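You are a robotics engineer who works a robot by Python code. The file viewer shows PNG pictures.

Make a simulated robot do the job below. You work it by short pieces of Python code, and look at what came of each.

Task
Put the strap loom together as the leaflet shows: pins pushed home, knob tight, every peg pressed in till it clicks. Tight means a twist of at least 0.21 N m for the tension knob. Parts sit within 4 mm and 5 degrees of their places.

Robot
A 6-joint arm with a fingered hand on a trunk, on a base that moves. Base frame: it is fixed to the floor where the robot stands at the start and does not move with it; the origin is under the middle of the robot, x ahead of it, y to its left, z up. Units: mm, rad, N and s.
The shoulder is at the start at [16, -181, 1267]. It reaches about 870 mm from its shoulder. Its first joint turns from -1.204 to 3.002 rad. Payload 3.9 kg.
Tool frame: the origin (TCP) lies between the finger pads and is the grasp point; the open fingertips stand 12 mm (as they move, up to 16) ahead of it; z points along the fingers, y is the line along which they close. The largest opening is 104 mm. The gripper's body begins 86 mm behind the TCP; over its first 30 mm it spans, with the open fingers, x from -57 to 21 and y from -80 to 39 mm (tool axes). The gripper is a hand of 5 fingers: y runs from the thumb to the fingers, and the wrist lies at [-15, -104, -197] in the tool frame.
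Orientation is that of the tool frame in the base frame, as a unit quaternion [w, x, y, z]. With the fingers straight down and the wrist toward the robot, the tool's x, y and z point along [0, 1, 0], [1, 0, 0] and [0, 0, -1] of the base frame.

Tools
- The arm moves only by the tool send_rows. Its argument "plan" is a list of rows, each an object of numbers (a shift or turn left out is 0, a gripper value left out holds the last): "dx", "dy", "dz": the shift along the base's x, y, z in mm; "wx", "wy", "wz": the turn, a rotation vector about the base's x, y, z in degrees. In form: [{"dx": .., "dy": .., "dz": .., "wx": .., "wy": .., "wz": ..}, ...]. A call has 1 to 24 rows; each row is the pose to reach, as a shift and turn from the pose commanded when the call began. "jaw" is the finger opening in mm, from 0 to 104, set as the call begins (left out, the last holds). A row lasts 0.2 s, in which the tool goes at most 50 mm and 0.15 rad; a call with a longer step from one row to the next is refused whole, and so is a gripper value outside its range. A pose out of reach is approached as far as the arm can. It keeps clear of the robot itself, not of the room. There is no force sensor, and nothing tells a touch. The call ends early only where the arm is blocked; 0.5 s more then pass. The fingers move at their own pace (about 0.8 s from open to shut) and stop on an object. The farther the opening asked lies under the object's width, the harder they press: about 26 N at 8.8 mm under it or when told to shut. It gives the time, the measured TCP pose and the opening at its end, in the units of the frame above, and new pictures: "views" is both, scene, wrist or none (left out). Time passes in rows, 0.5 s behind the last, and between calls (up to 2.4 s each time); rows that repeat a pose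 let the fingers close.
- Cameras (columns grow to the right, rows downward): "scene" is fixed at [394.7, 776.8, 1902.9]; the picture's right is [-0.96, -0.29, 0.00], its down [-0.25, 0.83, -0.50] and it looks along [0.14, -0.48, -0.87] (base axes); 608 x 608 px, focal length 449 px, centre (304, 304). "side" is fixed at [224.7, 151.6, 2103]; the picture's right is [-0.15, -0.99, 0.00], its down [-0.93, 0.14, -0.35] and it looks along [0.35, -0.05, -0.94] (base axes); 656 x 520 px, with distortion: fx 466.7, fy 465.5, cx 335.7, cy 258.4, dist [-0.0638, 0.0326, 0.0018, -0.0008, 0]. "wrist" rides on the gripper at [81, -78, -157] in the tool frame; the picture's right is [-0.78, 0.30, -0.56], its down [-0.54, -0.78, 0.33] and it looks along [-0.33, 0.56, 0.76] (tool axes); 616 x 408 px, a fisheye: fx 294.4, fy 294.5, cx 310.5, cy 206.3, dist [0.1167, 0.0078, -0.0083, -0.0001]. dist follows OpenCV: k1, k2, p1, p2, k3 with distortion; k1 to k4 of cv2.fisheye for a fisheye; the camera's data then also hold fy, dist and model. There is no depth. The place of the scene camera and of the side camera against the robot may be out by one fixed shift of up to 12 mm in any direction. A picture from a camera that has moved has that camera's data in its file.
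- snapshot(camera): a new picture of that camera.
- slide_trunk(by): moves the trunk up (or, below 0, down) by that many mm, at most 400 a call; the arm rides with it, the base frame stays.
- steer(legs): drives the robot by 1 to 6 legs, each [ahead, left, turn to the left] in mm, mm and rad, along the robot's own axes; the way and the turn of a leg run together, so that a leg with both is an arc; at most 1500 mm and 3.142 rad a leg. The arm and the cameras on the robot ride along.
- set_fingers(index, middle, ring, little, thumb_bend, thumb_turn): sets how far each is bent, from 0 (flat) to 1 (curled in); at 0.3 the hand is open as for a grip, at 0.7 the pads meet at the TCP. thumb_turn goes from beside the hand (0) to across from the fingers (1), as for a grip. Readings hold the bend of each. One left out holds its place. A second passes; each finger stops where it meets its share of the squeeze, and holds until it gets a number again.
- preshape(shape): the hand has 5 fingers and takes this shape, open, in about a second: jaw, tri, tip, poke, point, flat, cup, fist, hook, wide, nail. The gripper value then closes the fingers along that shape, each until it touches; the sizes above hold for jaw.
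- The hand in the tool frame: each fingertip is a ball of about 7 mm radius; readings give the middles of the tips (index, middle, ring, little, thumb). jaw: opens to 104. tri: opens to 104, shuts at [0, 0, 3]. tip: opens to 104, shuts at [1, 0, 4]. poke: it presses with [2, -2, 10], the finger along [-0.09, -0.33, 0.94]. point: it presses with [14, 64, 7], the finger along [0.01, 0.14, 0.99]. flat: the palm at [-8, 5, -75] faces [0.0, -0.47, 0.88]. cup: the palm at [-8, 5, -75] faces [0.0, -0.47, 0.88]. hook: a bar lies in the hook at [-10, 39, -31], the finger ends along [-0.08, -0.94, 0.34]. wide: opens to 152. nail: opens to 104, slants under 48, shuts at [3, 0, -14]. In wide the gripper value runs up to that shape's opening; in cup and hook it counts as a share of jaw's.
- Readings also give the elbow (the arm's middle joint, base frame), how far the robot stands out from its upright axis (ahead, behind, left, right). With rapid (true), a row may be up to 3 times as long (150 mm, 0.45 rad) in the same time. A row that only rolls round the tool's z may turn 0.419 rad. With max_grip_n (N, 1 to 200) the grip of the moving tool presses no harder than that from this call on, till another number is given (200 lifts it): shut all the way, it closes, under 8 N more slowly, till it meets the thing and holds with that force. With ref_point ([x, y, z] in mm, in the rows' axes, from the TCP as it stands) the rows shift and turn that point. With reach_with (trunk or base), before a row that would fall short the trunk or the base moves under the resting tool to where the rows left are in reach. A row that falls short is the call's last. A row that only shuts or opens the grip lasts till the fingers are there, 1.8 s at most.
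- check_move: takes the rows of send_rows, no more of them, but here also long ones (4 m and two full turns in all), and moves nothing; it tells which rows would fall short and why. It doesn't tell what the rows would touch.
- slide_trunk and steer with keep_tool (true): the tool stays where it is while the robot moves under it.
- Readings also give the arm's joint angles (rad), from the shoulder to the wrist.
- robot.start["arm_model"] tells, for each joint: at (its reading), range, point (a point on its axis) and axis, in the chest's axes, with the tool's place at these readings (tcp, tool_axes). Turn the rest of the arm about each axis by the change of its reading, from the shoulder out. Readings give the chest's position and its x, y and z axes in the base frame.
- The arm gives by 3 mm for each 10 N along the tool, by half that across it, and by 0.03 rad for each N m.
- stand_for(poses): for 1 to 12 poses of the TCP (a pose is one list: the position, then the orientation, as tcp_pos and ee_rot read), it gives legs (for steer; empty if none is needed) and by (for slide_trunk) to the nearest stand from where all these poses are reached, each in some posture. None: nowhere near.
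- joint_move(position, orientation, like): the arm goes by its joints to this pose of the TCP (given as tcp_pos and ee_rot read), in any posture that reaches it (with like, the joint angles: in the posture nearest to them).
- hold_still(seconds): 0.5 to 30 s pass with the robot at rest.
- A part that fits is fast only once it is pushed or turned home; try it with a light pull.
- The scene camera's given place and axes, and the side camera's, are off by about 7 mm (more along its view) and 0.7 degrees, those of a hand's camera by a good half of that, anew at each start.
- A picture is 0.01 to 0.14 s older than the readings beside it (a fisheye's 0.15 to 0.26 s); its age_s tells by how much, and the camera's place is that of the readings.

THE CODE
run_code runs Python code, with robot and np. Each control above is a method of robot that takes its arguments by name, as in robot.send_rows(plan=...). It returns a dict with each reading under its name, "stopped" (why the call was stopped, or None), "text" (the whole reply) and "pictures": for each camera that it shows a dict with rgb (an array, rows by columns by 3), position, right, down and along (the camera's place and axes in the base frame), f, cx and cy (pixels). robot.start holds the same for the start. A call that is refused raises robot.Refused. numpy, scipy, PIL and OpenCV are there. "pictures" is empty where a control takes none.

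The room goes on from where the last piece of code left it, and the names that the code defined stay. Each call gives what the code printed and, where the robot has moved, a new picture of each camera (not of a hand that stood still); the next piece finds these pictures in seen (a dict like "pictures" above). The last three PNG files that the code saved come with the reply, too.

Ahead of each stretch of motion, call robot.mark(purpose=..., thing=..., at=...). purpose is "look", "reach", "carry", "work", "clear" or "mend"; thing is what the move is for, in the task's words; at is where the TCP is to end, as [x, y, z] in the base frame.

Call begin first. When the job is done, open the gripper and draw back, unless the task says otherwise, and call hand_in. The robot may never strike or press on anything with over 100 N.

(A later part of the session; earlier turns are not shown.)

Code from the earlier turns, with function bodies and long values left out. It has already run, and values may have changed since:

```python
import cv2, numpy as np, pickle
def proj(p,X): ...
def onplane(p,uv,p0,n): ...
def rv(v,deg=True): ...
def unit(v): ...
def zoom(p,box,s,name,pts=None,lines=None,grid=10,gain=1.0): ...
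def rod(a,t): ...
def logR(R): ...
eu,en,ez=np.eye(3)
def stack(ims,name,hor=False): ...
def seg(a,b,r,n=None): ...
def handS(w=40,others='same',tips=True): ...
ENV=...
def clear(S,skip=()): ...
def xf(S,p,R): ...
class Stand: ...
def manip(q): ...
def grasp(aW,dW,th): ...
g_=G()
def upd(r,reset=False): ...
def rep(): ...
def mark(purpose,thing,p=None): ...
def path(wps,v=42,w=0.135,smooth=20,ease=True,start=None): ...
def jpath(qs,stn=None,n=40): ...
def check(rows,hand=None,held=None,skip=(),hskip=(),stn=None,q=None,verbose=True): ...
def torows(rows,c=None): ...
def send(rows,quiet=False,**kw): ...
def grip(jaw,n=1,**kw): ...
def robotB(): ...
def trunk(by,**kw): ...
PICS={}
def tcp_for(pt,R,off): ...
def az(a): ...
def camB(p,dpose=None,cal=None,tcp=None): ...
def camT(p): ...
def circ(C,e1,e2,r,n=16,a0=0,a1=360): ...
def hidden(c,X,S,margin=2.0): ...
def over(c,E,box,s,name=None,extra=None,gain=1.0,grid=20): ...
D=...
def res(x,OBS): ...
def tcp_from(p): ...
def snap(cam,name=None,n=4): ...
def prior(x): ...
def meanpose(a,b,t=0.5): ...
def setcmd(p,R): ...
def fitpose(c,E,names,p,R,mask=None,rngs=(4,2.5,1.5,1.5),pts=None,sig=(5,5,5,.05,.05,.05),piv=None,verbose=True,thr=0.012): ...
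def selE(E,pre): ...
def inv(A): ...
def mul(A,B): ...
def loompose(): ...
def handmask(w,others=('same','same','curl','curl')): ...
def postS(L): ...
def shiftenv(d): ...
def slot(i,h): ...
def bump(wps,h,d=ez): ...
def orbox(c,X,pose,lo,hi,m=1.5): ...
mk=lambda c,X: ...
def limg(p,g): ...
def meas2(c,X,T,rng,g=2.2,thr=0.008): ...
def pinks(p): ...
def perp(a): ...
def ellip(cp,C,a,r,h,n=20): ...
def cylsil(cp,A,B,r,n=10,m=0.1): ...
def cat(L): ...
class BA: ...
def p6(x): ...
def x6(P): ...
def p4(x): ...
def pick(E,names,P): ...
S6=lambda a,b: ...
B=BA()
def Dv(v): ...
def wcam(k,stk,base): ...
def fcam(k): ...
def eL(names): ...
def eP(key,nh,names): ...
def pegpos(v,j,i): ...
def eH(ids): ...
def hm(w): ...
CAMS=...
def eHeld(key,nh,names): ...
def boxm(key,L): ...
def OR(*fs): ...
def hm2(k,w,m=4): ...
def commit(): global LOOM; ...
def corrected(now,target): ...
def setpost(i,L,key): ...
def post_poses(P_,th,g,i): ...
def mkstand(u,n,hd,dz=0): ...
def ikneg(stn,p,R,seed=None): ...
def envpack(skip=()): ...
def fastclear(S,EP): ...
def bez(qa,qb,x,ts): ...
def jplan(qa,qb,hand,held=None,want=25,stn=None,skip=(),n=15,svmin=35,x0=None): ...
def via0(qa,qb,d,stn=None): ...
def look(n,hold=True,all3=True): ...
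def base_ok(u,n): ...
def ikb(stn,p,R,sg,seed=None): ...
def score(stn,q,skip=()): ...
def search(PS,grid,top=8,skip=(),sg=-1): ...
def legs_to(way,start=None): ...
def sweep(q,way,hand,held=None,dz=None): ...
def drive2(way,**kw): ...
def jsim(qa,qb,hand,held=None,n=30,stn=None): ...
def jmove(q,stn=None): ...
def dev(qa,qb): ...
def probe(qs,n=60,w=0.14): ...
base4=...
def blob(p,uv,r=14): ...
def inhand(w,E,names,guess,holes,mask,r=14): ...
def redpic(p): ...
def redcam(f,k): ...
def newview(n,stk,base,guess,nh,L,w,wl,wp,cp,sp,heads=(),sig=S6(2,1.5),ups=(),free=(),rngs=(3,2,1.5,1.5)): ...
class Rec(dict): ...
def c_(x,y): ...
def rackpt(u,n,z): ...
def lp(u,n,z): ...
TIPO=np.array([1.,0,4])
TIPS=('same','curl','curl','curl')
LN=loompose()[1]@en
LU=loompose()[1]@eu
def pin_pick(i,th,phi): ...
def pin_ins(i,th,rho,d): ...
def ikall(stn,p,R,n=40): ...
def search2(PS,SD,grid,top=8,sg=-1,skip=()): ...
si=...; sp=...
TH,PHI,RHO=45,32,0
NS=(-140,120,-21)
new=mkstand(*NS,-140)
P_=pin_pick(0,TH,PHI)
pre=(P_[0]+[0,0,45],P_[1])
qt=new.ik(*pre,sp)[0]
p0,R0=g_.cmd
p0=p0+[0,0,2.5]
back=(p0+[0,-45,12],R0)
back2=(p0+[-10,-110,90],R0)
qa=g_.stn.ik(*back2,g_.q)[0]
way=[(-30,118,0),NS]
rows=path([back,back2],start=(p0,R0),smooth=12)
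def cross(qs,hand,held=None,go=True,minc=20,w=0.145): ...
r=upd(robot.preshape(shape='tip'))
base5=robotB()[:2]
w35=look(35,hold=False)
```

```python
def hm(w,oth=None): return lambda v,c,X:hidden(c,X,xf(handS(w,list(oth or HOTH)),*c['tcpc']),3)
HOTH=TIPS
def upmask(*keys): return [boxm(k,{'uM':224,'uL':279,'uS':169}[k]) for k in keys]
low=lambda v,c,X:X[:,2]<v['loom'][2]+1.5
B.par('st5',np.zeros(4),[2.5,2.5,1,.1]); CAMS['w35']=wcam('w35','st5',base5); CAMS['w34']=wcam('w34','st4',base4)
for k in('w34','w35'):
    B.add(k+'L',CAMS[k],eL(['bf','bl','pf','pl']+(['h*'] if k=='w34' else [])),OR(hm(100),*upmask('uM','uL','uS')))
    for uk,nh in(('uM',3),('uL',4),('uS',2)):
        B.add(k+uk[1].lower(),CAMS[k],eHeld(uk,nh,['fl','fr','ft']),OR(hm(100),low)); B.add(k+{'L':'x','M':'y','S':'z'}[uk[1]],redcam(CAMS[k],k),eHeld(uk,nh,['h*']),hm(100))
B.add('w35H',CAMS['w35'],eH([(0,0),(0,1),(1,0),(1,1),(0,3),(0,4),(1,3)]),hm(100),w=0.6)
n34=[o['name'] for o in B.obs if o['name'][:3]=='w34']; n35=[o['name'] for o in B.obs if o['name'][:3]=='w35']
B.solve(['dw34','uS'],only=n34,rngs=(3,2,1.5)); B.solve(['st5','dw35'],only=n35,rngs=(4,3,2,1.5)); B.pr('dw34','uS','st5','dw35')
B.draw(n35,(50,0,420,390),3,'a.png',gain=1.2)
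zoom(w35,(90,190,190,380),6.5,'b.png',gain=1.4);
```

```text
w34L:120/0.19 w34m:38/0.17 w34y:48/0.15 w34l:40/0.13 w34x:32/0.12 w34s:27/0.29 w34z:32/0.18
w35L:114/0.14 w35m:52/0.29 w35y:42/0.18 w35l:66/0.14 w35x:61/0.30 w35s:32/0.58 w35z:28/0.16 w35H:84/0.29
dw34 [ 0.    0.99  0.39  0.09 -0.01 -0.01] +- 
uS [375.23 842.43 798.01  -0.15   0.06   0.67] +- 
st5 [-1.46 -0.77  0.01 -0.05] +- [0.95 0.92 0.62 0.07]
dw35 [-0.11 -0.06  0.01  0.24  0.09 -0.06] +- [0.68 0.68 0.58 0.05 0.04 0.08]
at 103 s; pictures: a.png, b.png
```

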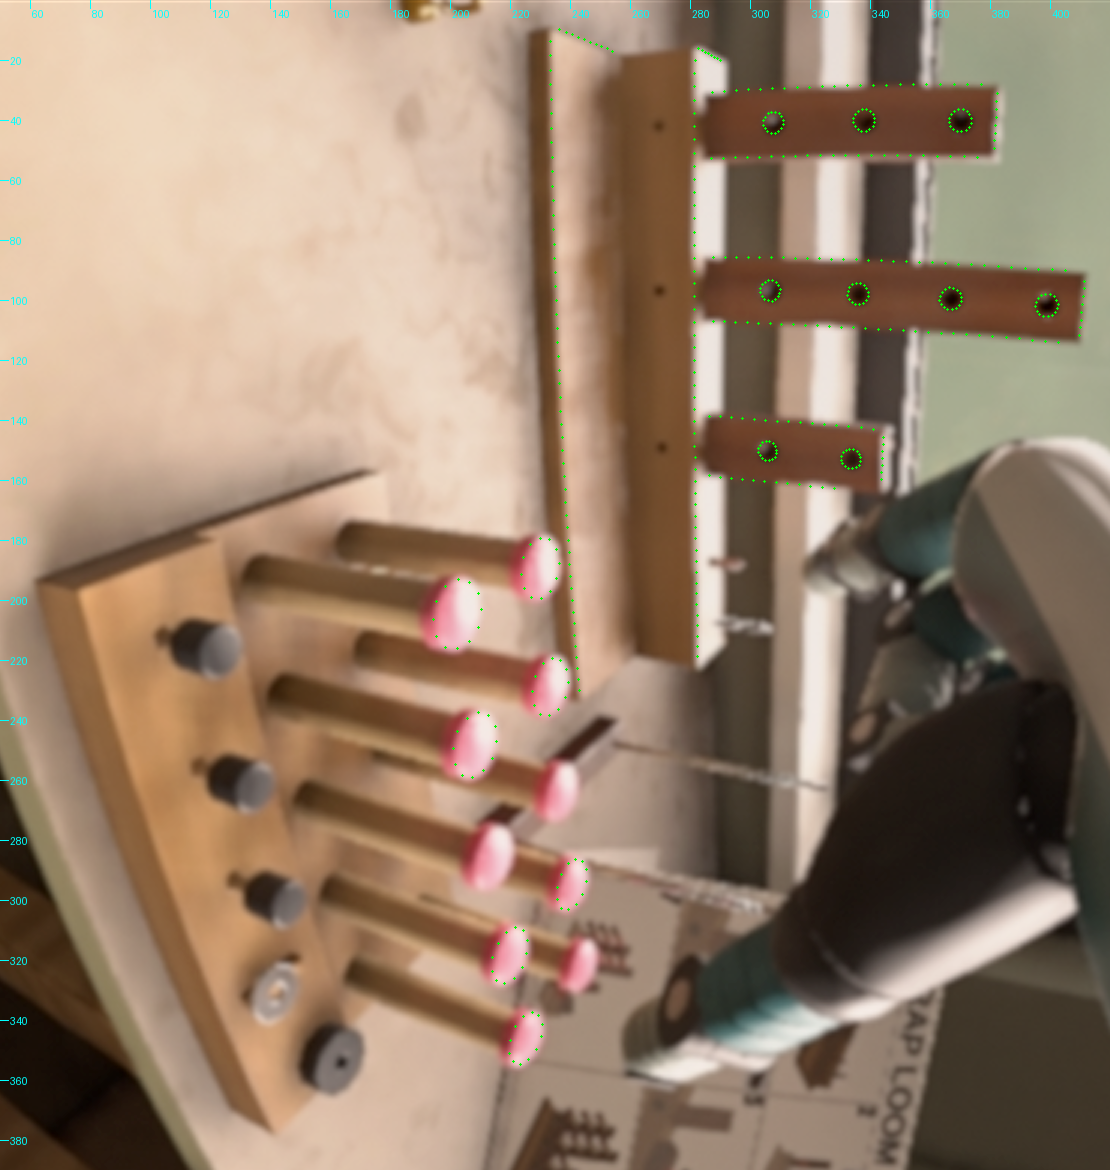

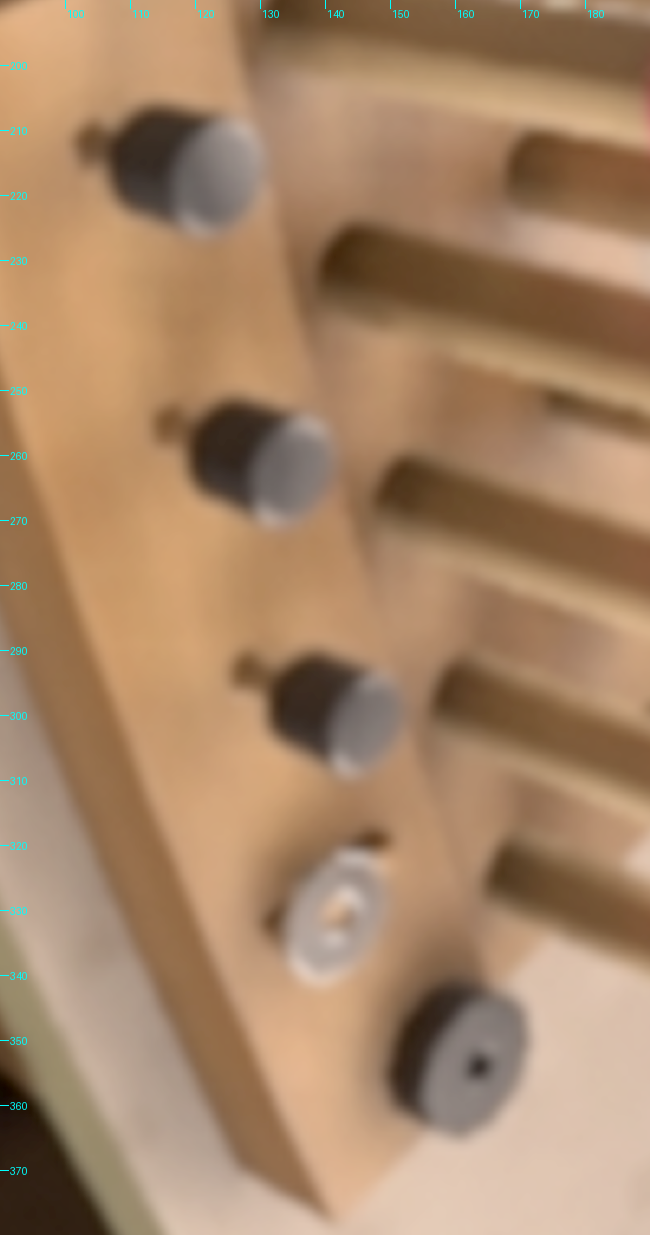

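```python
pinlib=r'''
def arc(cp,C,a,r,near=True,n=10,span=150):
    """half circle (axis a) on the camera's side, or on the far side"""
    v=cp-C; v=unit(v-a*(v@a))*(1 if near else -1); return circ(C,v,np.cross(a,v),r,n,-span/2,span/2)
def cylE(cp,A,Bp,r,n=6,ends=(True,True),full=(True,True)):
    """visible edges of the cylinder A-Bp"""
    a=unit(Bp-A); L=cylsil(cp,A,Bp,r,n,0.15)
    for C,s,on,fu in((A,-1,ends[0],full[0]),(Bp,1,ends[1],full[1])):
        if not on: continue
        faces=((cp-C)@a)*s>0
        if faces and fu: L+=[arc(cp,C,a,r,True,8,170),arc(cp,C,a,r,False,8,170)]
        else: L+=[arc(cp,C,a,r,not faces,8)]
    return L
def behind_cyl(c,X,A,Bp,r):
    return hidden_close(c,X,np.array(seg(A,Bp,r,8)))
def hidden_close(c,X,S,margin=0.5):
    d=X-c['position']; L=np.linalg.norm(d,axis=1); d=d/L[:,None]; v=S[:,:3]-c['position']; t=d@v.T
    return (((v**2).sum(1)[None]-t**2<(S[:,3]+margin)[None]**2)&(t<L[:,None])).any(1)
'''
open('pinlib.py','w').write(pinlib); exec(pinlib)
B.par('pind',[8,14,3.0],[1,2,.3]); B.par('pinz',[827.5],5)
for i in range(3): B.par('pin%d'%i,rackpt(50*i,-56,0)[:2],3)
def ePinRack(ids):
    def f(v,c):
        L=[]
        for i in ids:
            A=np.r_[v['pin%d'%i],v['pinz']]; L+=cylE(c['position'],A,A+ez*v['pind'][1],v['pind'][0],3)
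        return cat(L)
    return f
for k in('w35','w0','s0','c0'): B.add(k+'N',CAMS[k],ePinRack(range(3)),w=1 if k[0]=='w' else 0.6)
B.solve(['pind','pinz','pin0','pin1','pin2'],only=[k+'N' for k in('w35','w0','s0','c0')],rngs=(3,2,1.5,1.5)); B.pr('pind','pinz','pin0','pin1','pin2')
c=CAMS['w35'](B.v); print('rack top',onplane(c,[(104,212),(116,255.5),(128,293)],[0,467.5,0],en))
B.draw(['w35N'],(95,195,165,315),7,'a.png',gain=1.3);
```

```text
w35N:84/0.37 w0N:75/0.34 s0N:83/0.19 c0N:87/0.32
pind [ 8.27 15.99  3.  ] +- [0.09 0.33 0.3 ]
pinz [826.73] +- [0.42]
pin0 [373.44 467.23] +- [0.19 0.26]
pin1 [423.3  467.52] +- [0.23 0.27]
pin2 [473.36 467.63] +- [0.29 0.27]
rack top [[373.82 467.5  810.42]
 [423.35 467.5  811.69]
 [472.09 467.5  813.05]]
at 103 s; pictures: a.png
```

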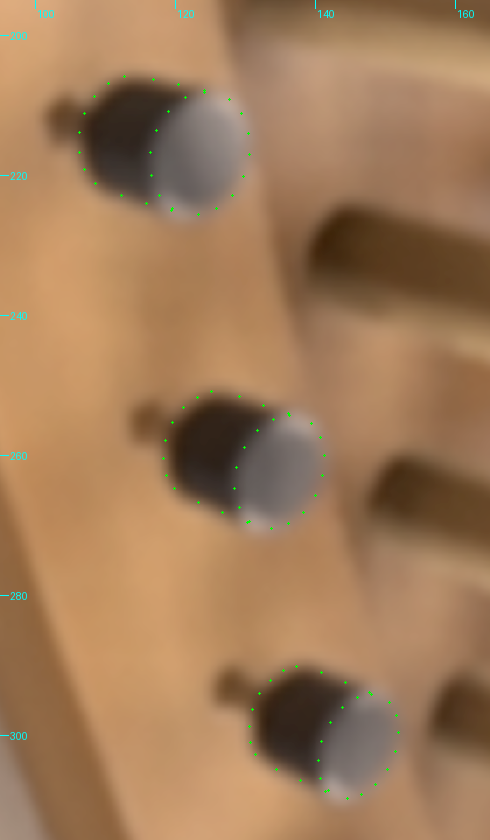

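```python
def pin_pick(i,th,phi): R=grasp(-ez,az(phi),th); return tcp_for(np.r_[B.v['pin%d'%i],836.0],R,TIPO),R
tp=CAMS['w35'](B.v)['tcpc']; setcmd(*tp)
P_=pin_pick(0,TH,PHI); print(P_[0],tp[0])
tg=(np.r_[P_[0][:2]+[-3,-5],tp[0][2]],P_[1])
r=send([tg],jaw=28); print(r['fingertips'],r['bend'])
print([clear(xf(handmask(28,TIPS),tg[0]-[0,0,h],tg[1])) for h in(100,120,140)])
trunk(-140); print(g_.r['chest axes'],g_.r['fingertips'])
w36=look(36)
```

```text
[371.64 466.11 839.54] [ 368.03  461.67 1024.43]
t=103.2 tcp=[ 369.5  462.3 1025. ] err=[0.9 1.2 0.6] [ 0.14 -0.3   0.22]deg open=65.6 q=[ 0.11  0.73  2.2   0.61 -1.17 -0.76] stop=None
[[-0.3, 40.4, 3.7], [-8.6, -3.8, -47.1], [-24.5, -7.4, -54.7], [-36.2, -7.2, -62.1], [0.0, -39.1, 3.3]] [0.44, 0.93, 0.95, 0.96, 0.45, 0.99]
[(32.9, 'pgh00', 91), (29.4, 'pgh00', 91), (30.0, 'pgh00', 69)]
t=105.7 tcp=[370.6 460.2 886.2] err=[0. 0. 0.] [0. 0. 0.]deg open=27.0 q=[ 0.04  0.98  2.3   0.62 -1.   -0.53] stop=None
chest [-135.63  124.18 1125.  ] [-230.0, 227.0]
[[0.9894, 0.0541, -0.1347], [-0.0542, 0.9985, 0.0032], [0.1346, 0.0041, 0.9909]] [[-0.1, 19.9, 4.1], [-8.6, -3.8, -47.1], [-24.5, -7.4, -54.7], [-36.2, -7.2, -62.1], [0.3, -22.1, 4.3]]
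at 106 s; pictures: scene, wrist, side
```

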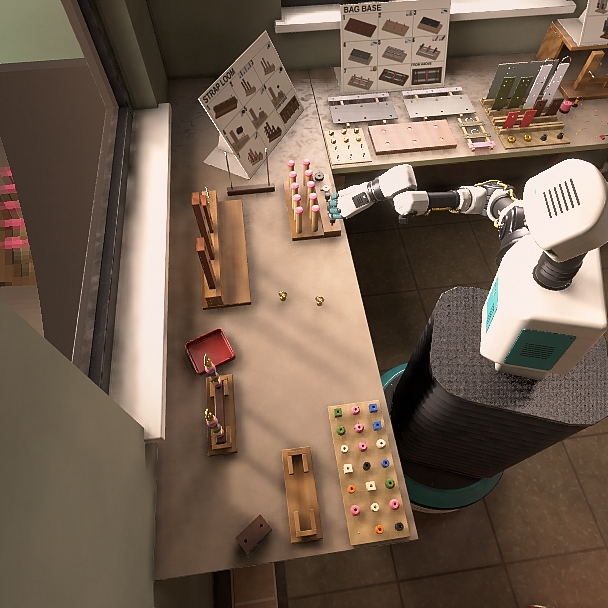

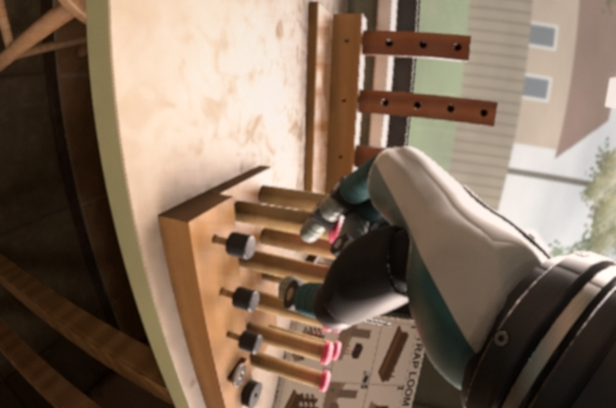

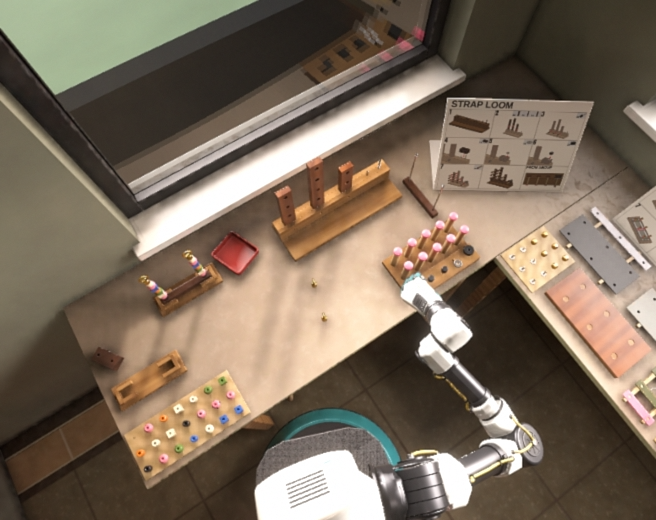

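```python
ms=r'''
def mkstand(u,n,hd,dz=0):
    Rr=rod(ez,np.radians(90+hd)); k=-dz/141.8; return Stand(np.array([u,n,0])+Rr@np.array([-22+30*k,-5,1266.8+dz]),Rr@rod(en,0.0225+0.1126*k))
'''
open('ms.py','w').write(ms); exec(ms); print(mkstand(*robotB(),-141.8).fk(g_.q)[0],g_.stn.fk(g_.q)[0],manip(g_.q))
UPS={'uM':3,'uL':4,'uS':2}
def locate(n,stk,base,w,wl=(),ups=(),extra=(),sig=None,rngs=(4,3,2,1.5),mask=None,quiet=False):
    """camera pose of wrist picture n from the standing landmarks"""
    k='w%d'%n; CAMS[k]=wcam(k,stk,base); B.obs=[o for o in B.obs if o['name'][1:-1]!=str(n)]; names=[]
    if sig is not None: B.sg['d'+k]=sig
    def add(nm,*a,**kw): B.add(nm,*a,**kw); names.append(nm)
    m=hm(w) if mask is None else OR(hm(w),mask)
    if wl: add(k+'L',CAMS[k],eL(wl),OR(m,*upmask(*UPS)))
    for uk in ups:
        add(k+uk[1].lower(),CAMS[k],eHeld(uk,UPS[uk],['fl','fr','ft']),OR(m,low)); add(k+{'L':'x','M':'y','S':'z'}[uk[1]],redcam(CAMS[k],k),eHeld(uk,UPS[uk],['h*']),m)
    for ch,f,wt in extra: add(k+ch,CAMS[k],f,m,w=wt)
    B.solve(['d'+k],only=names,rngs=rngs,verbose=not quiet); tp=CAMS[k](B.v)['tcpc']
    print(k,'tcp',tp[0].round(1),'-cmd',(tp[0]-g_.cmd[0]).round(1),np.degrees(logR(tp[1]@g_.cmd[1].T)).round(2),'sd',B.sd['d'+k][:3].round(2)); return tp,names
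tp,nm=locate(36,'st5',base5,27,['bf','pf'],['uM','uL'],[('N',ePinRack(range(3)),1)],sig=S6(1.5,.25))
B.draw(nm,(190,0,520,370),3,'a.png',gain=1.2)
setcmd(*tp); TIPO=np.array([0.,-1,4.1]); P_=pin_pick(0,TH,PHI)
rows=path([(P_[0]+[0,0,20],P_[1]),P_],v=20,smooth=6); c=check(rows,handmask(28,TIPS),skip=['pin1'])
if c['e']<1 and c['hand'][0]>4:
    send(rows); w37=look(37,all3=False)
    tp,nm=locate(37,'st5',base5,27,['bf','pf'],['uM','uL'],[('N',ePinRack(range(3)),1)],sig=S6(1.5,.25))
    print('pin axis point in tool',tp[1].T@(np.r_[B.v['pin0'],836]-tp[0]),w37['tips'][[0,4]])
    zoom(w37,(240,200,360,330),7,'b.png',pts=proj(camT(w37),w37['tips'][[0,4]]),gain=1.4)
```

```text
[370.7  460.36 887.68] [367.72 462.24 886.18] -27.551153057296414
w36L:65/0.18 w36m:52/0.24 w36y:42/0.18 w36l:66/0.15 w36x:63/0.41 w36N:86/0.23
w36 tcp [368.6 462.7 885.7] -cmd [-2.   2.6 -0.5] [ 0.15 -0.   -0.15] sd [0.33 0.29 0.26]
rows=4 ikerr=0.0 marg=0.23 sv=-46..-32 dq=0.07 arm=(172.9, 'table', 3) hand=(10.6, 'pgh00', 83, 2) held=(1000000000.0,) qend=[ 0.04  0.78  2.22  0.56 -1.   -0.7 ]
t=107.4 tcp=[370.5 467.2 837. ] err=[ 0.   0.7 -1.9] [ 0.02 -0.05  0.27]deg open=27.0 q=[ 0.04  0.77  2.22  0.55 -1.01 -0.71] stop=None
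w37L:55/0.36 w37m:52/0.27 w37y:44/0.17 w37l:66/0.13 w37x:63/0.33 w37N:59/0.35
w37 tcp [369.7 468.9 837.2] -cmd [-0.7  2.3 -1.7] [ 0.19 -0.15  0.21] sd [0.38 0.36 0.18]
pin axis point in tool [-0.75 -3.38  2.46] [[ -0.1  19.9   4.1]
 [  0.3 -22.1   4.3]]
at 108 s; pictures: scene, wrist, side, a.png, b.png
```

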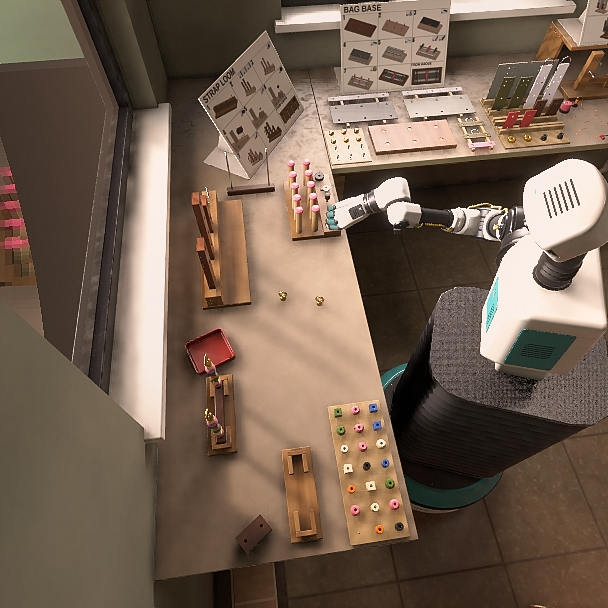

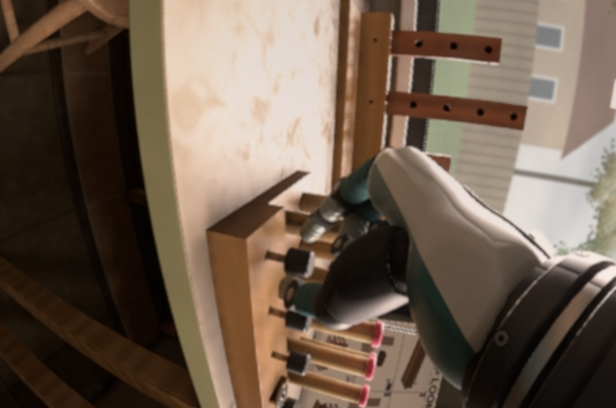

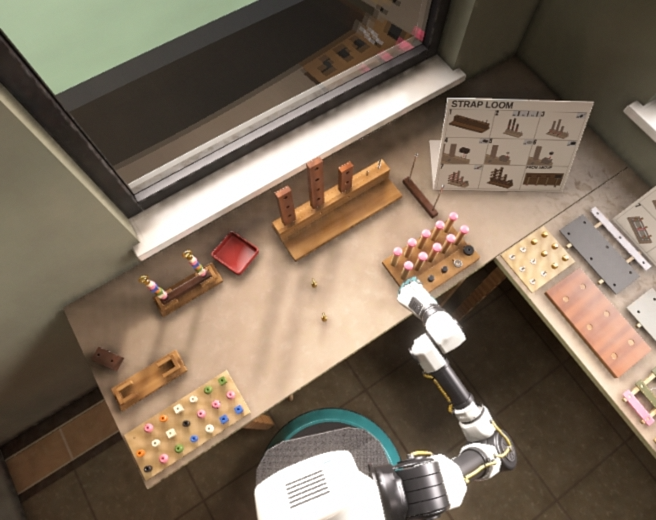

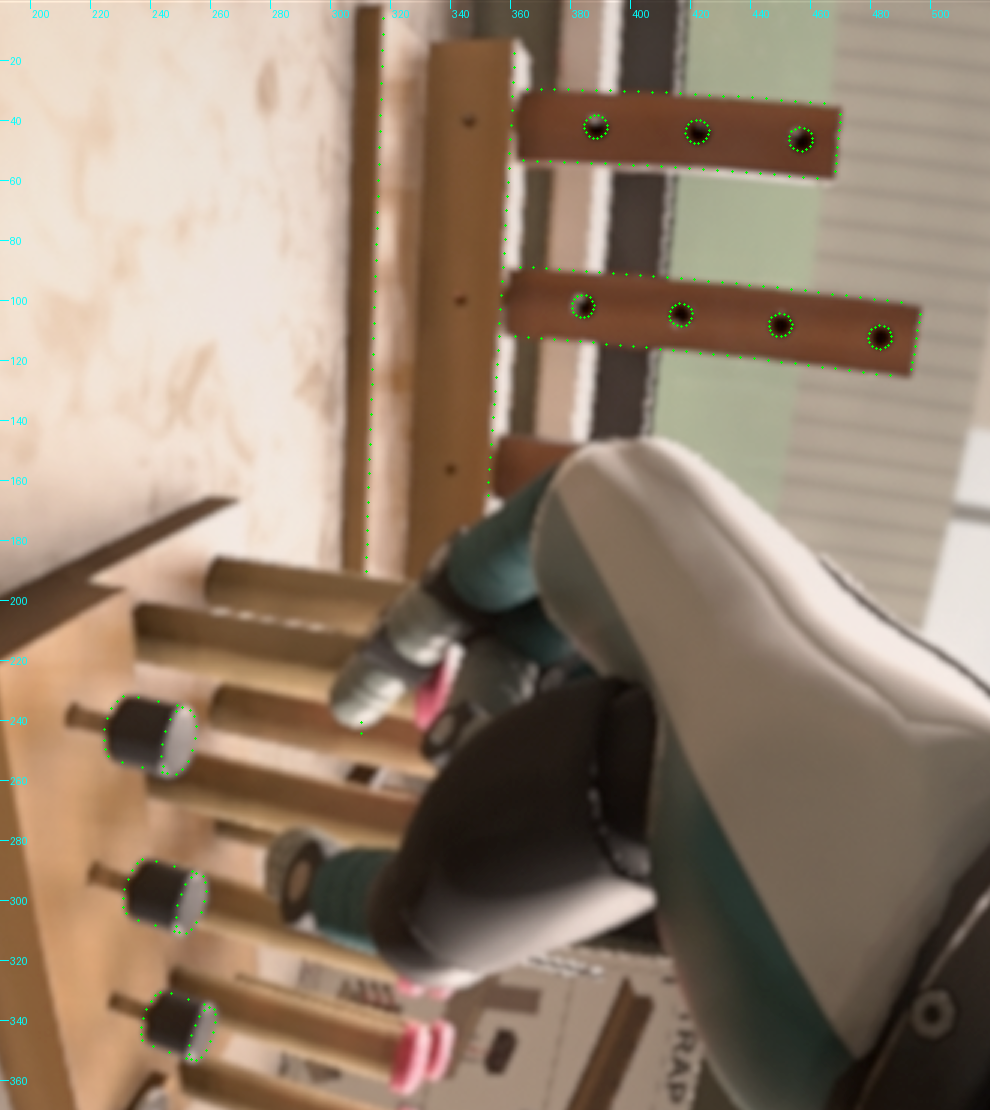

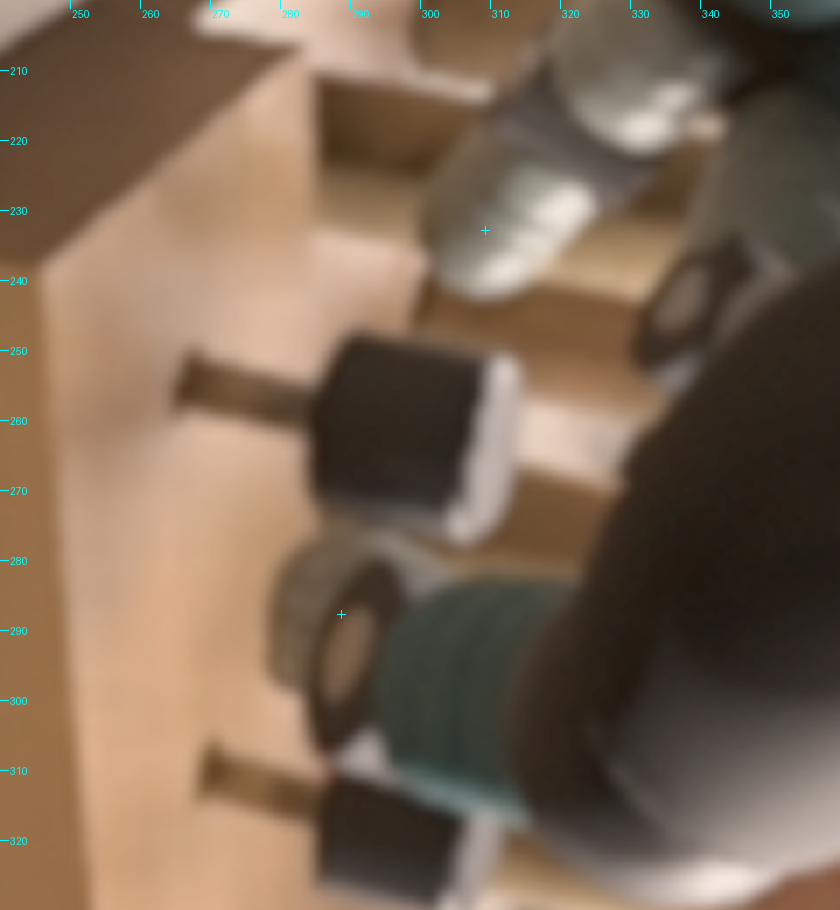

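```python
setcmd(*tp); P_=pin_pick(0,TH,PHI); P_=(P_[0]+[0,0,0.3],P_[1])
send([P_],quiet=True); r=grip(0); print(r['fingertips'],r['bend'])
w38=look(38,all3=False)
mark('carry','pin',pin_ins(0,TH,0,55)[0])
p0,R0=g_.cmd; rows=[(p0+[0,0,h],R0) for h in(6,18,32,42)]; check(rows,handmask(16,TIPS),skip=['pin1'])
send(rows); w39=look(39); print(g_.r['fingertips'])
stack([zoom(w38,(220,200,350,320),5,None,gain=1.4),zoom(w39,(220,200,350,320),5,None,gain=1.4)],'a.png',True)
```

```text
t=109.8 tcp=[372.2 464.3 840.2] err=[ 1.8 -2.2  1. ] [-0.61  0.11 -0.24]deg open=12.5 q=[ 0.04  0.79  2.23  0.56 -1.02 -0.68] stop=None
[[1.0, 12.2, 3.4], [-8.8, -3.8, -50.1], [-25.0, -8.0, -57.9], [-35.9, -8.6, -63.1], [0.9, -13.5, 2.3]] [0.66, 0.95, 0.97, 0.98, 0.65, 1.0]
rows=4 ikerr=0.0 marg=0.23 sv=-44..-33 dq=0.05 arm=(177.9, 'table', 0) hand=(10.6, 'pgh00', 83, 0) held=(1000000000.0,) qend=[ 0.07  0.92  2.28  0.62 -1.03 -0.58]
t=111.6 tcp=[372.6 462.4 882.4] err=[ 2.1 -4.1  1.2] [-0.61  0.11 -0.24]deg open=10.3 q=[ 0.06  0.96  2.29  0.62 -1.03 -0.55] stop=None
[[1.0, 12.2, 3.4], [-8.5, -2.9, -59.0], [-25.2, -4.3, -65.2], [-37.2, -4.4, -70.3], [0.8, -11.3, 2.1]]
at 112 s; pictures: scene, wrist, side, a.png
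```

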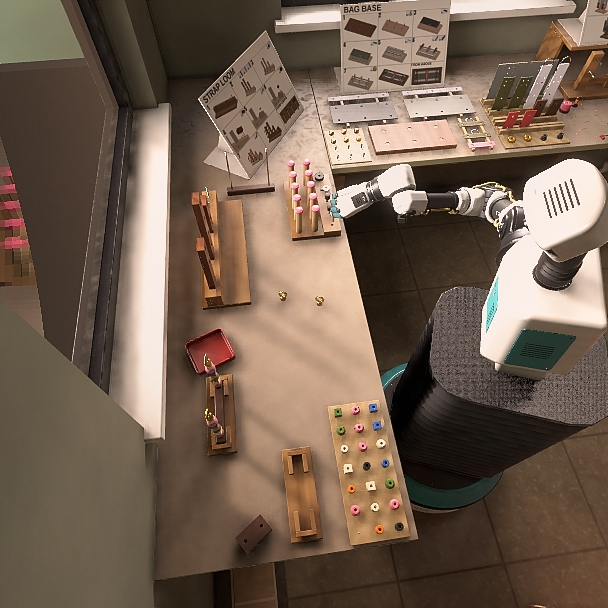

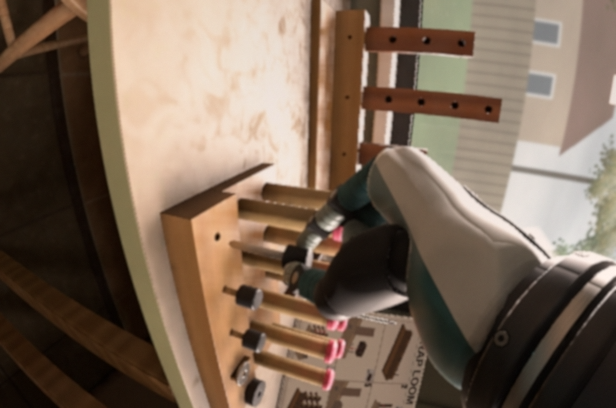

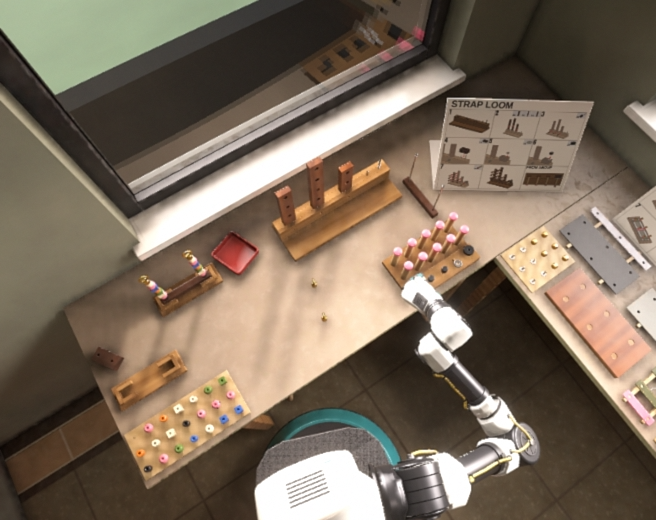

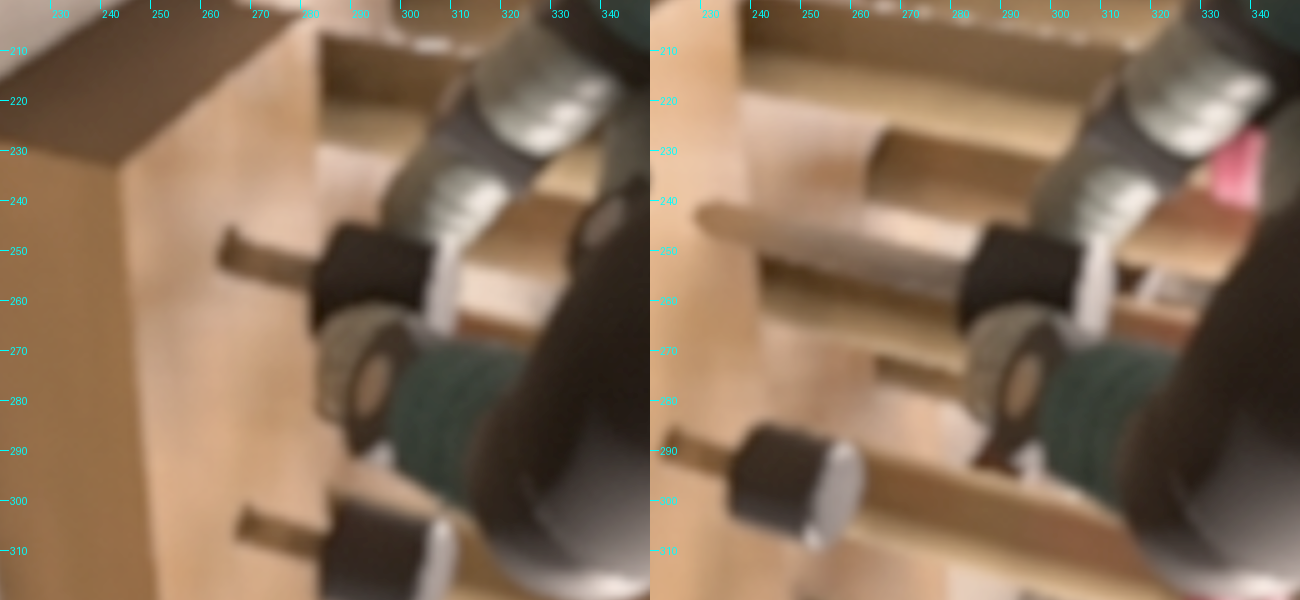

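```python
tp,nm=locate(38,'st5',base5,12,['bf','pf'],['uM','uL'],[('N',ePinRack([1,2]),1)],sig=S6(1.5,.25))
pinT=tp[1].T@(np.r_[B.v['pin0'],B.v['pinz']]-tp[0]); pinA=tp[1].T@-ez; print('head underside',pinT,'axis',pinA)
cT=camT(w39)
for L_ in(38,40,42,44): print(L_,proj(cT,pinT+pinA*L_))
def pinE(cp,T,A,Ls,rs=3.0,head=True):
    L=cylsil(cp,T+A*5,T+A*(Ls-2),rs,12,0.02)
    if head: L+=cylE(cp,T-A*16,T,8.1,4)
    return cat(L)
stack([over(cT,{'a':pinE(cT['position'],pinT,pinA,42)},(220,225,320,285),11,gain=1.3,extra=proj(cT,pinT+pinA*42)),zoom(w39,(220,225,320,285),11,None,gain=1.3)],'a.png')
for hd in(-14,-10,-6,-2,2):
    stn=mkstand(*robotB()[:2],hd,-141.8); r=[]
    for i in range(3):
        for d in(8,70):
            q,e=stn.ik(*pin_ins(i,TH,0,d),si); r.append(score(stn,q) if e<0.1 and manip(q)<0 else -1)
    print(hd,np.array(r))
```

```text
w38L:55/0.33 w38m:52/0.30 w38y:41/0.17 w38l:66/0.17 w38x:64/0.31 w38N:41/0.27
w38 tcp [371.1 465.7 840.1] -cmd [  0.7  -0.9 -41.1] [-0.38  0.14 -0.31] sd [0.77 0.49 0.29]
head underside [ 7.4   0.17 11.44] axis [0.7  0.   0.71]
38 [[237.82 243.5 ]]
40 [[235.48 242.96]]
42 [[233.16 242.42]]
44 [[230.86 241.88]]
-14 [0.34 0.21 0.97 0.99 1.16 1.58]
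-10 [0.57 0.46 1.07 0.9  1.35 1.37]
-6 [0.81 0.65 0.86 0.71 1.5  1.23]
-2 [1.08 0.44 0.7  0.57 1.62 1.16]
2 [0.89 0.25 0.59 0.51 1.72 1.23]
at 112 s; pictures: a.png
```

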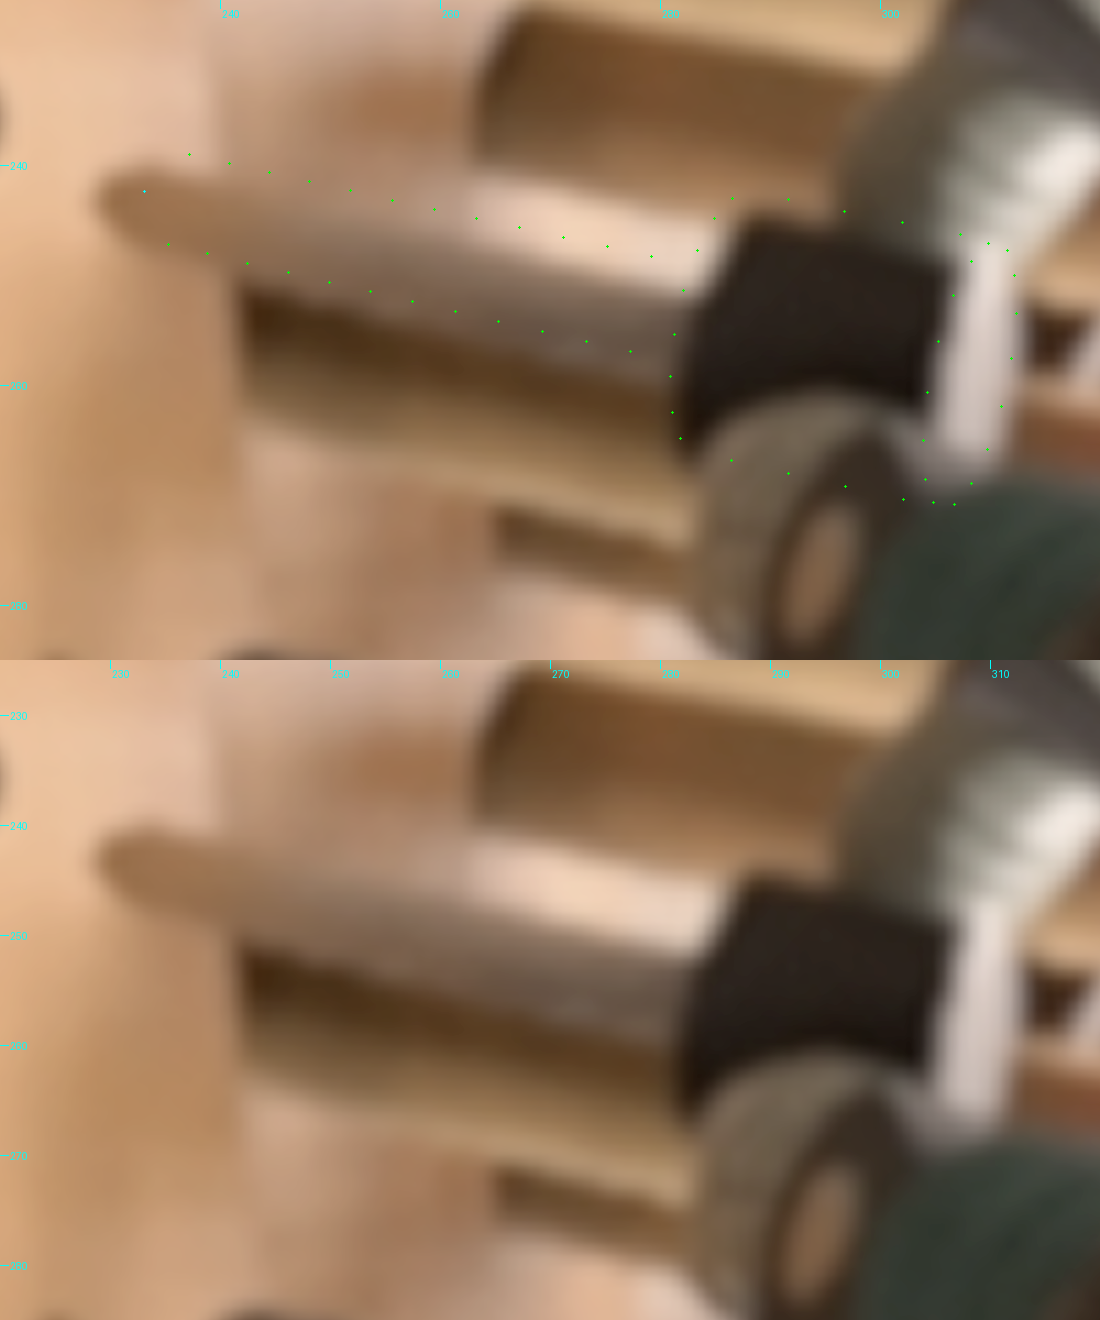

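```python
LS=45.0; pinT=pinT+[0,-1.1,0]
def pin_held(T,A): return np.array(seg(T+A*2,T+A*(LS-2),3.5)+[np.r_[T-A*8,10]])
def hole(i): return lp(100*(i-1),-D['bn'],D['hz'])
def pin_pose(i,T,A,gap,rho=0):
    """tool pose with the pin on hole i's axis, its tip gap before the face"""
    R=grasp(LN,rod(LN,np.radians(rho))@-ez,TH); a=R@A; R=rv(np.cross(a,LN),False)@R
    return hole(i)-LN*(gap+LS)-R@T,R
def stand_now(hd):
    u,n,h=robotB(); Rz=rod(ez,np.radians(hd-h)); c=np.array([u,n,0]); return Stand(c+Rz@(g_.stn.p-c),Rz@g_.stn.R)
def turnsweep(q,hd,hand,held=None):
    h=robotB()[2]; S0_=hand if held is None else np.vstack([hand,held])
    return min(min(clear(xf(S0_,*s.fk(q)))[:2],clear(s.arm(q))[:2]) for s in[stand_now(h+(hd-h)*t) for t in np.linspace(0,1,7)])
def turn(hd):
    r=robot.steer(legs=[[0,0,round(float(np.radians(hd-robotB()[2])),4)]]); upd(r,True); rep(); print('robot',np.round(robotB(),1))
ENV.pop('pin1'); hand=handmask(14,TIPS); held=pin_held(pinT,pinA)
HD=-6; new=stand_now(HD); hv=pin_pose(0,pinT,pinA,25); qt=new.ik(hv[0]+[0,0,45],hv[1],si)[0]; print(qt,g_.stn.fk(qt)[0],turnsweep(qt,HD,hand,held))
p0,R0=g_.cmd; up=(p0+[-35,-5,20],R0); qa=g_.stn.ik(*up,g_.q)[0]; print(qa,manip(qa))
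wp=jplan(g_.q,qt,hand,held,want=25,x0=via0(g_.q,qt,[-40,0,50]))
dlt=g_.cmd[0]-g_.stn.fk(g_.q)[0]
rows=path([(p+dlt,R) for p,R in wp],smooth=6,w=0.145,v=46); c=check(rows,hand,held)
print([r_[0].round(0).tolist() for r_ in rows[::3]])
```

```text
[ 0.61 -0.19  1.61 -0.77 -1.29  1.65] [328.88 629.33 871.04] (8.0, 'pgh10')
[ 0.12  0.82  2.4   0.56 -1.21 -0.58] -28.7199149294554
rows=20 ikerr=0.0 marg=0.19 sv=-96..-34 dq=0.22 arm=(46.8, 'table', 19) hand=(8.3, 'pgh10', 48, 19) held=(20.3, 'pgh00', 6) qend=[ 0.62 -0.19  1.59 -0.78 -1.27  1.66]
[[375.0, 468.0, 894.0], [391.0, 470.0, 944.0], [390.0, 472.0, 969.0], [373.0, 485.0, 971.0], [341.0, 516.0, 952.0], [309.0, 569.0, 919.0], [320.0, 626.0, 875.0]]
at 112 s; pictures: none, as the robot has not moved
```

```python
def arm_to(qt,hand,held=None,via=(0,0,0),want=25,pre=(),post=(),minc=12,go=True,v=46,skip=(),svmin=35,**kw):
    """planned joint-space swing by rows; pre/post are tool poses before and after it"""
    dlt=g_.cmd[0]-g_.stn.fk(g_.q)[0]; qa=g_.q
    for P_ in pre: qa=g_.stn.ik(P_[0]-dlt,P_[1],qa)[0]
    wp=jplan(qa,qt,hand,held,want=want,x0=via0(qa,qt,via),skip=skip,svmin=svmin); e=wp[-1][0]*0 if post else dlt
    wp=[(p+dlt+(e-dlt)*(i+1)/len(wp),R) for i,(p,R) in enumerate(wp)]
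    rows=path(list(pre)+wp+list(post),smooth=10,w=0.145,v=v); c=check(rows,hand,held,skip=skip)
    okk=c['e']<1 and min(c['arm'][0],c['hand'][0],c['held'][0])>=minc and c['sv'].min()*c['sv'].max()>0
    if go and okk: send(rows,**kw)
    elif go: raise RuntimeError('plan not sent')
    return rows
qt=new.ik(hv[0]+[-10,0,100],hv[1],si)[0]; print(qt,g_.stn.fk(qt)[0],turnsweep(qt,HD,hand,held))
rows=arm_to(qt,hand,held,via=[-40,0,30],minc=15)
turn(HD); base6=robotB()[:2]; B.par('st6',B.v['st5'],[2.5,2.5,1,.1])
w40=look(40,hold=False)
tp,nm=locate(40,'st6',base6,12,['bf','bb','pf','br','pr'],['uL','uS'],sig=S6(2.5,.25))
B.draw(nm,(0,0,616,408),2,'a.png',gain=1.2);
```

```text
[ 0.71 -0.23  1.66 -0.79 -1.4   1.56] [319.24 631.96 926.04] (26.6, 'pgh10')
rows=20 ikerr=0.0 marg=0.17 sv=-98..-34 dq=0.18 arm=(70.5, 'table', 19) hand=(21.6, 'pgh00', 91, 1) held=(20.5, 'pgh00', 4) qend=[ 0.71 -0.23  1.64 -0.8  -1.39  1.57]
t=117.3 tcp=[319.5 630.6 922.6] err=[ 0.7 -4.8 -0.3] [ 0.37 -0.16  0.28]deg open=10.3 q=[ 0.7  -0.23  1.67 -0.79 -1.39  1.55] stop=None
t=118.7 tcp=[165.9 735.5 922.4] err=[0. 0. 0.] [0. 0. 0.]deg open=10.3 q=[ 0.7  -0.23  1.67 -0.79 -1.39  1.55] stop=None
robot [-142.3  121.1   -6. ]
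w40L:107/0.16 w40l:52/0.15 w40x:50/0.14 w40s:38/0.22 w40z:32/0.24
w40 tcp [165.  736.2 924.6] -cmd [-0.9  0.7  2.2] [-0.29  0.12  0.07] sd [0.34 0.28 0.28]
at 119 s; pictures: scene, wrist, side, a.png
```

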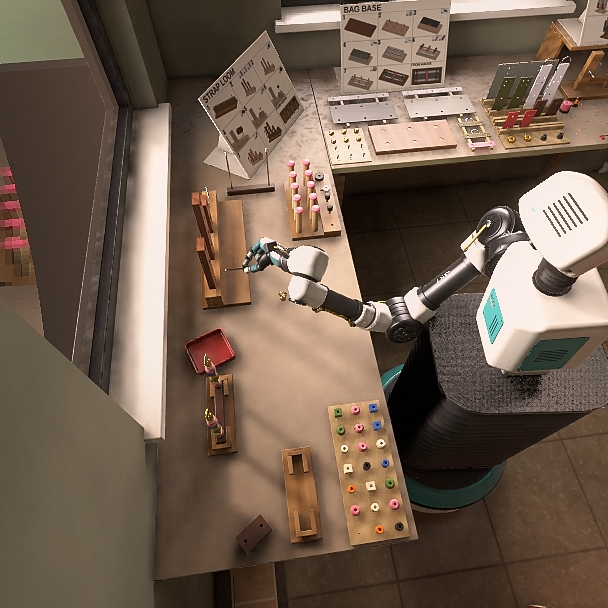

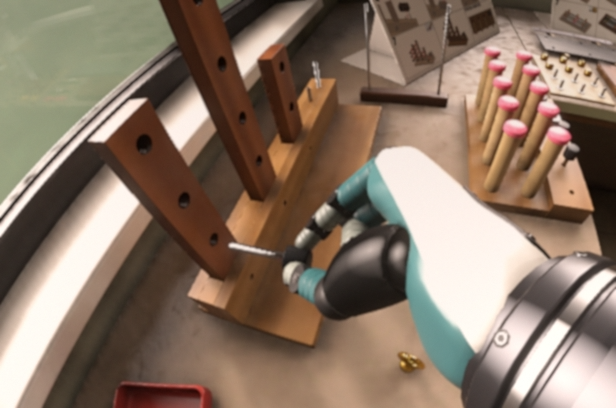

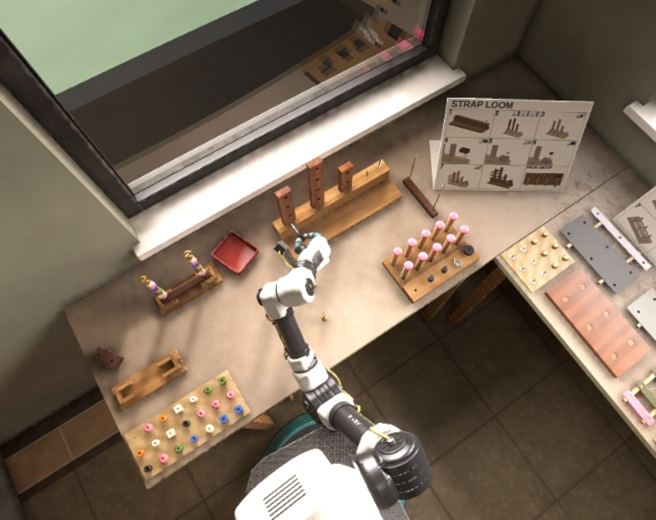

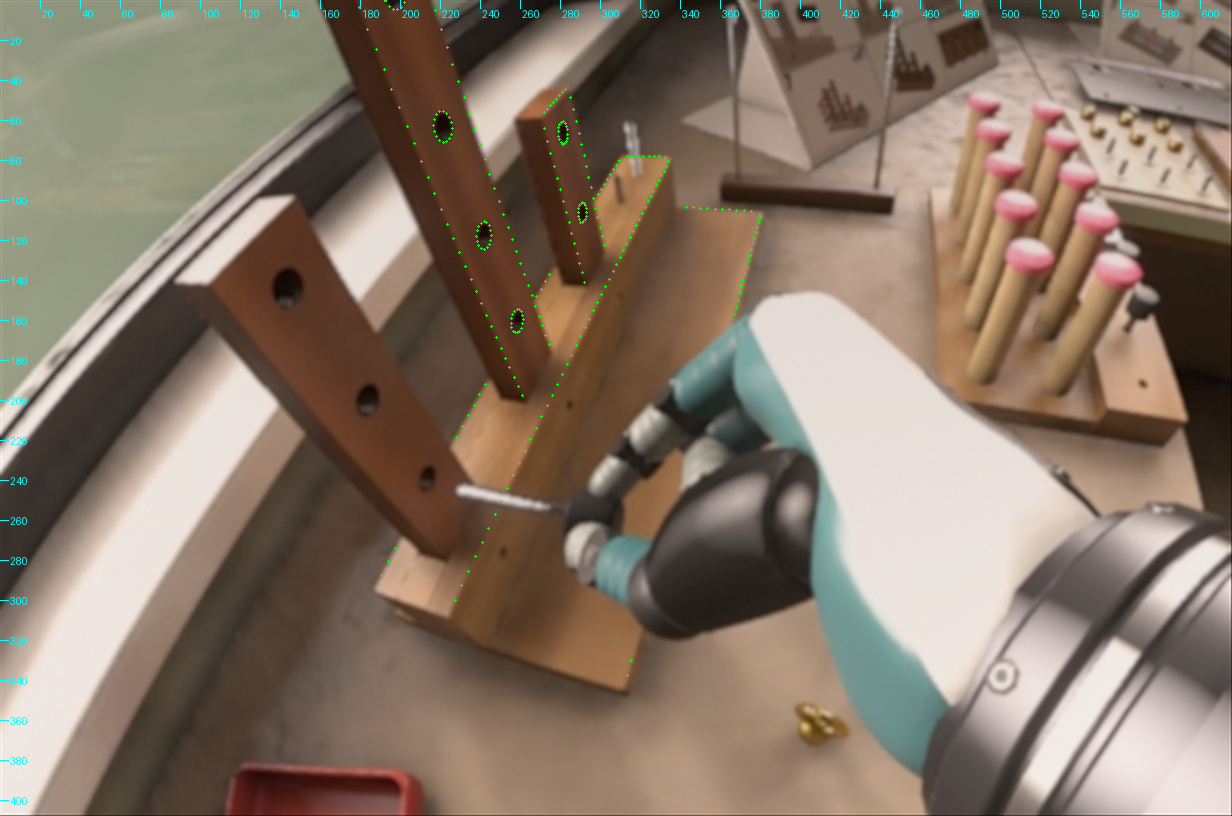

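```python
B.v['st6'][:3]+=B.v['dw40'][:3]*0.7; B.v['dw40'][:3]*=0.3
setcmd(*tp); hv=pin_pose(0,pinT,pinA,6)
rows=path([(hv[0]+[0,-16,25],hv[1]),hv],v=28,smooth=12); c=check(rows,hand,held)
if c['e']<1 and min(c['arm'][0],c['hand'][0])>3:
    send(rows); w41=look(41)
    tp,nm=locate(41,'st6',base6,12,['bf','bb','bl','pf','br','pr','h1'],['uM','uL','uS'],sig=S6(1.5,.25))
    cw=CAMS['w41'](B.v); T_,A_=tp[0]+tp[1]@pinT,tp[1]@pinA
    hc={'h':circ(hole(0),LU,ez,3.37,12)}
    stack([over(cw,{'a':pinE(cw['position'],T_,A_,LS),**hc},(205,222,315,282),10,gain=1.3,extra=proj(cw,T_+A_*LS)),zoom(w41,(205,222,315,282),10,None,gain=1.3)],'a.png')
    cc=camB(PICS['c41']); cs=camB(PICS['s41'])
    stack([over(cc,{'a':pinE(cc['position'],T_,A_,LS),**hc},(210,265,260,305),12,gain=1.3),over(cs,{'a':pinE(cs['position'],T_,A_,LS),**hc},(275,215,325,255),12,gain=1.3)],'b.png',True)
```

```text
rows=5 ikerr=0.0 marg=0.18 sv=-97..-88 dq=0.07 arm=(20.8, 'table', 4) hand=(19.8, 'plate', 90, 4) held=(4.5, 'beam', 4) qend=[ 0.6  -0.16  1.46 -0.79 -1.17  1.77]
t=120.2 tcp=[178.9 753.7 825.5] err=[ 1.9 -0.4 -0.5] [ 0.26  0.05 -0.24]deg open=10.3 q=[ 0.6  -0.17  1.47 -0.79 -1.17  1.77] stop=None
w41L:135/0.20 w41m:36/0.20 w41y:32/0.16 w41l:27/0.23 w41x:32/0.18 w41s:19/0.26 w41z:16/0.14
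w41 tcp [176.8 753.3 825.7] -cmd [-0.2 -0.7 -0.3] [ 0.21  0.05 -0.2 ] sd [0.11 0.16 0.15]
at 121 s; pictures: scene, wrist, side, a.png, b.png
```

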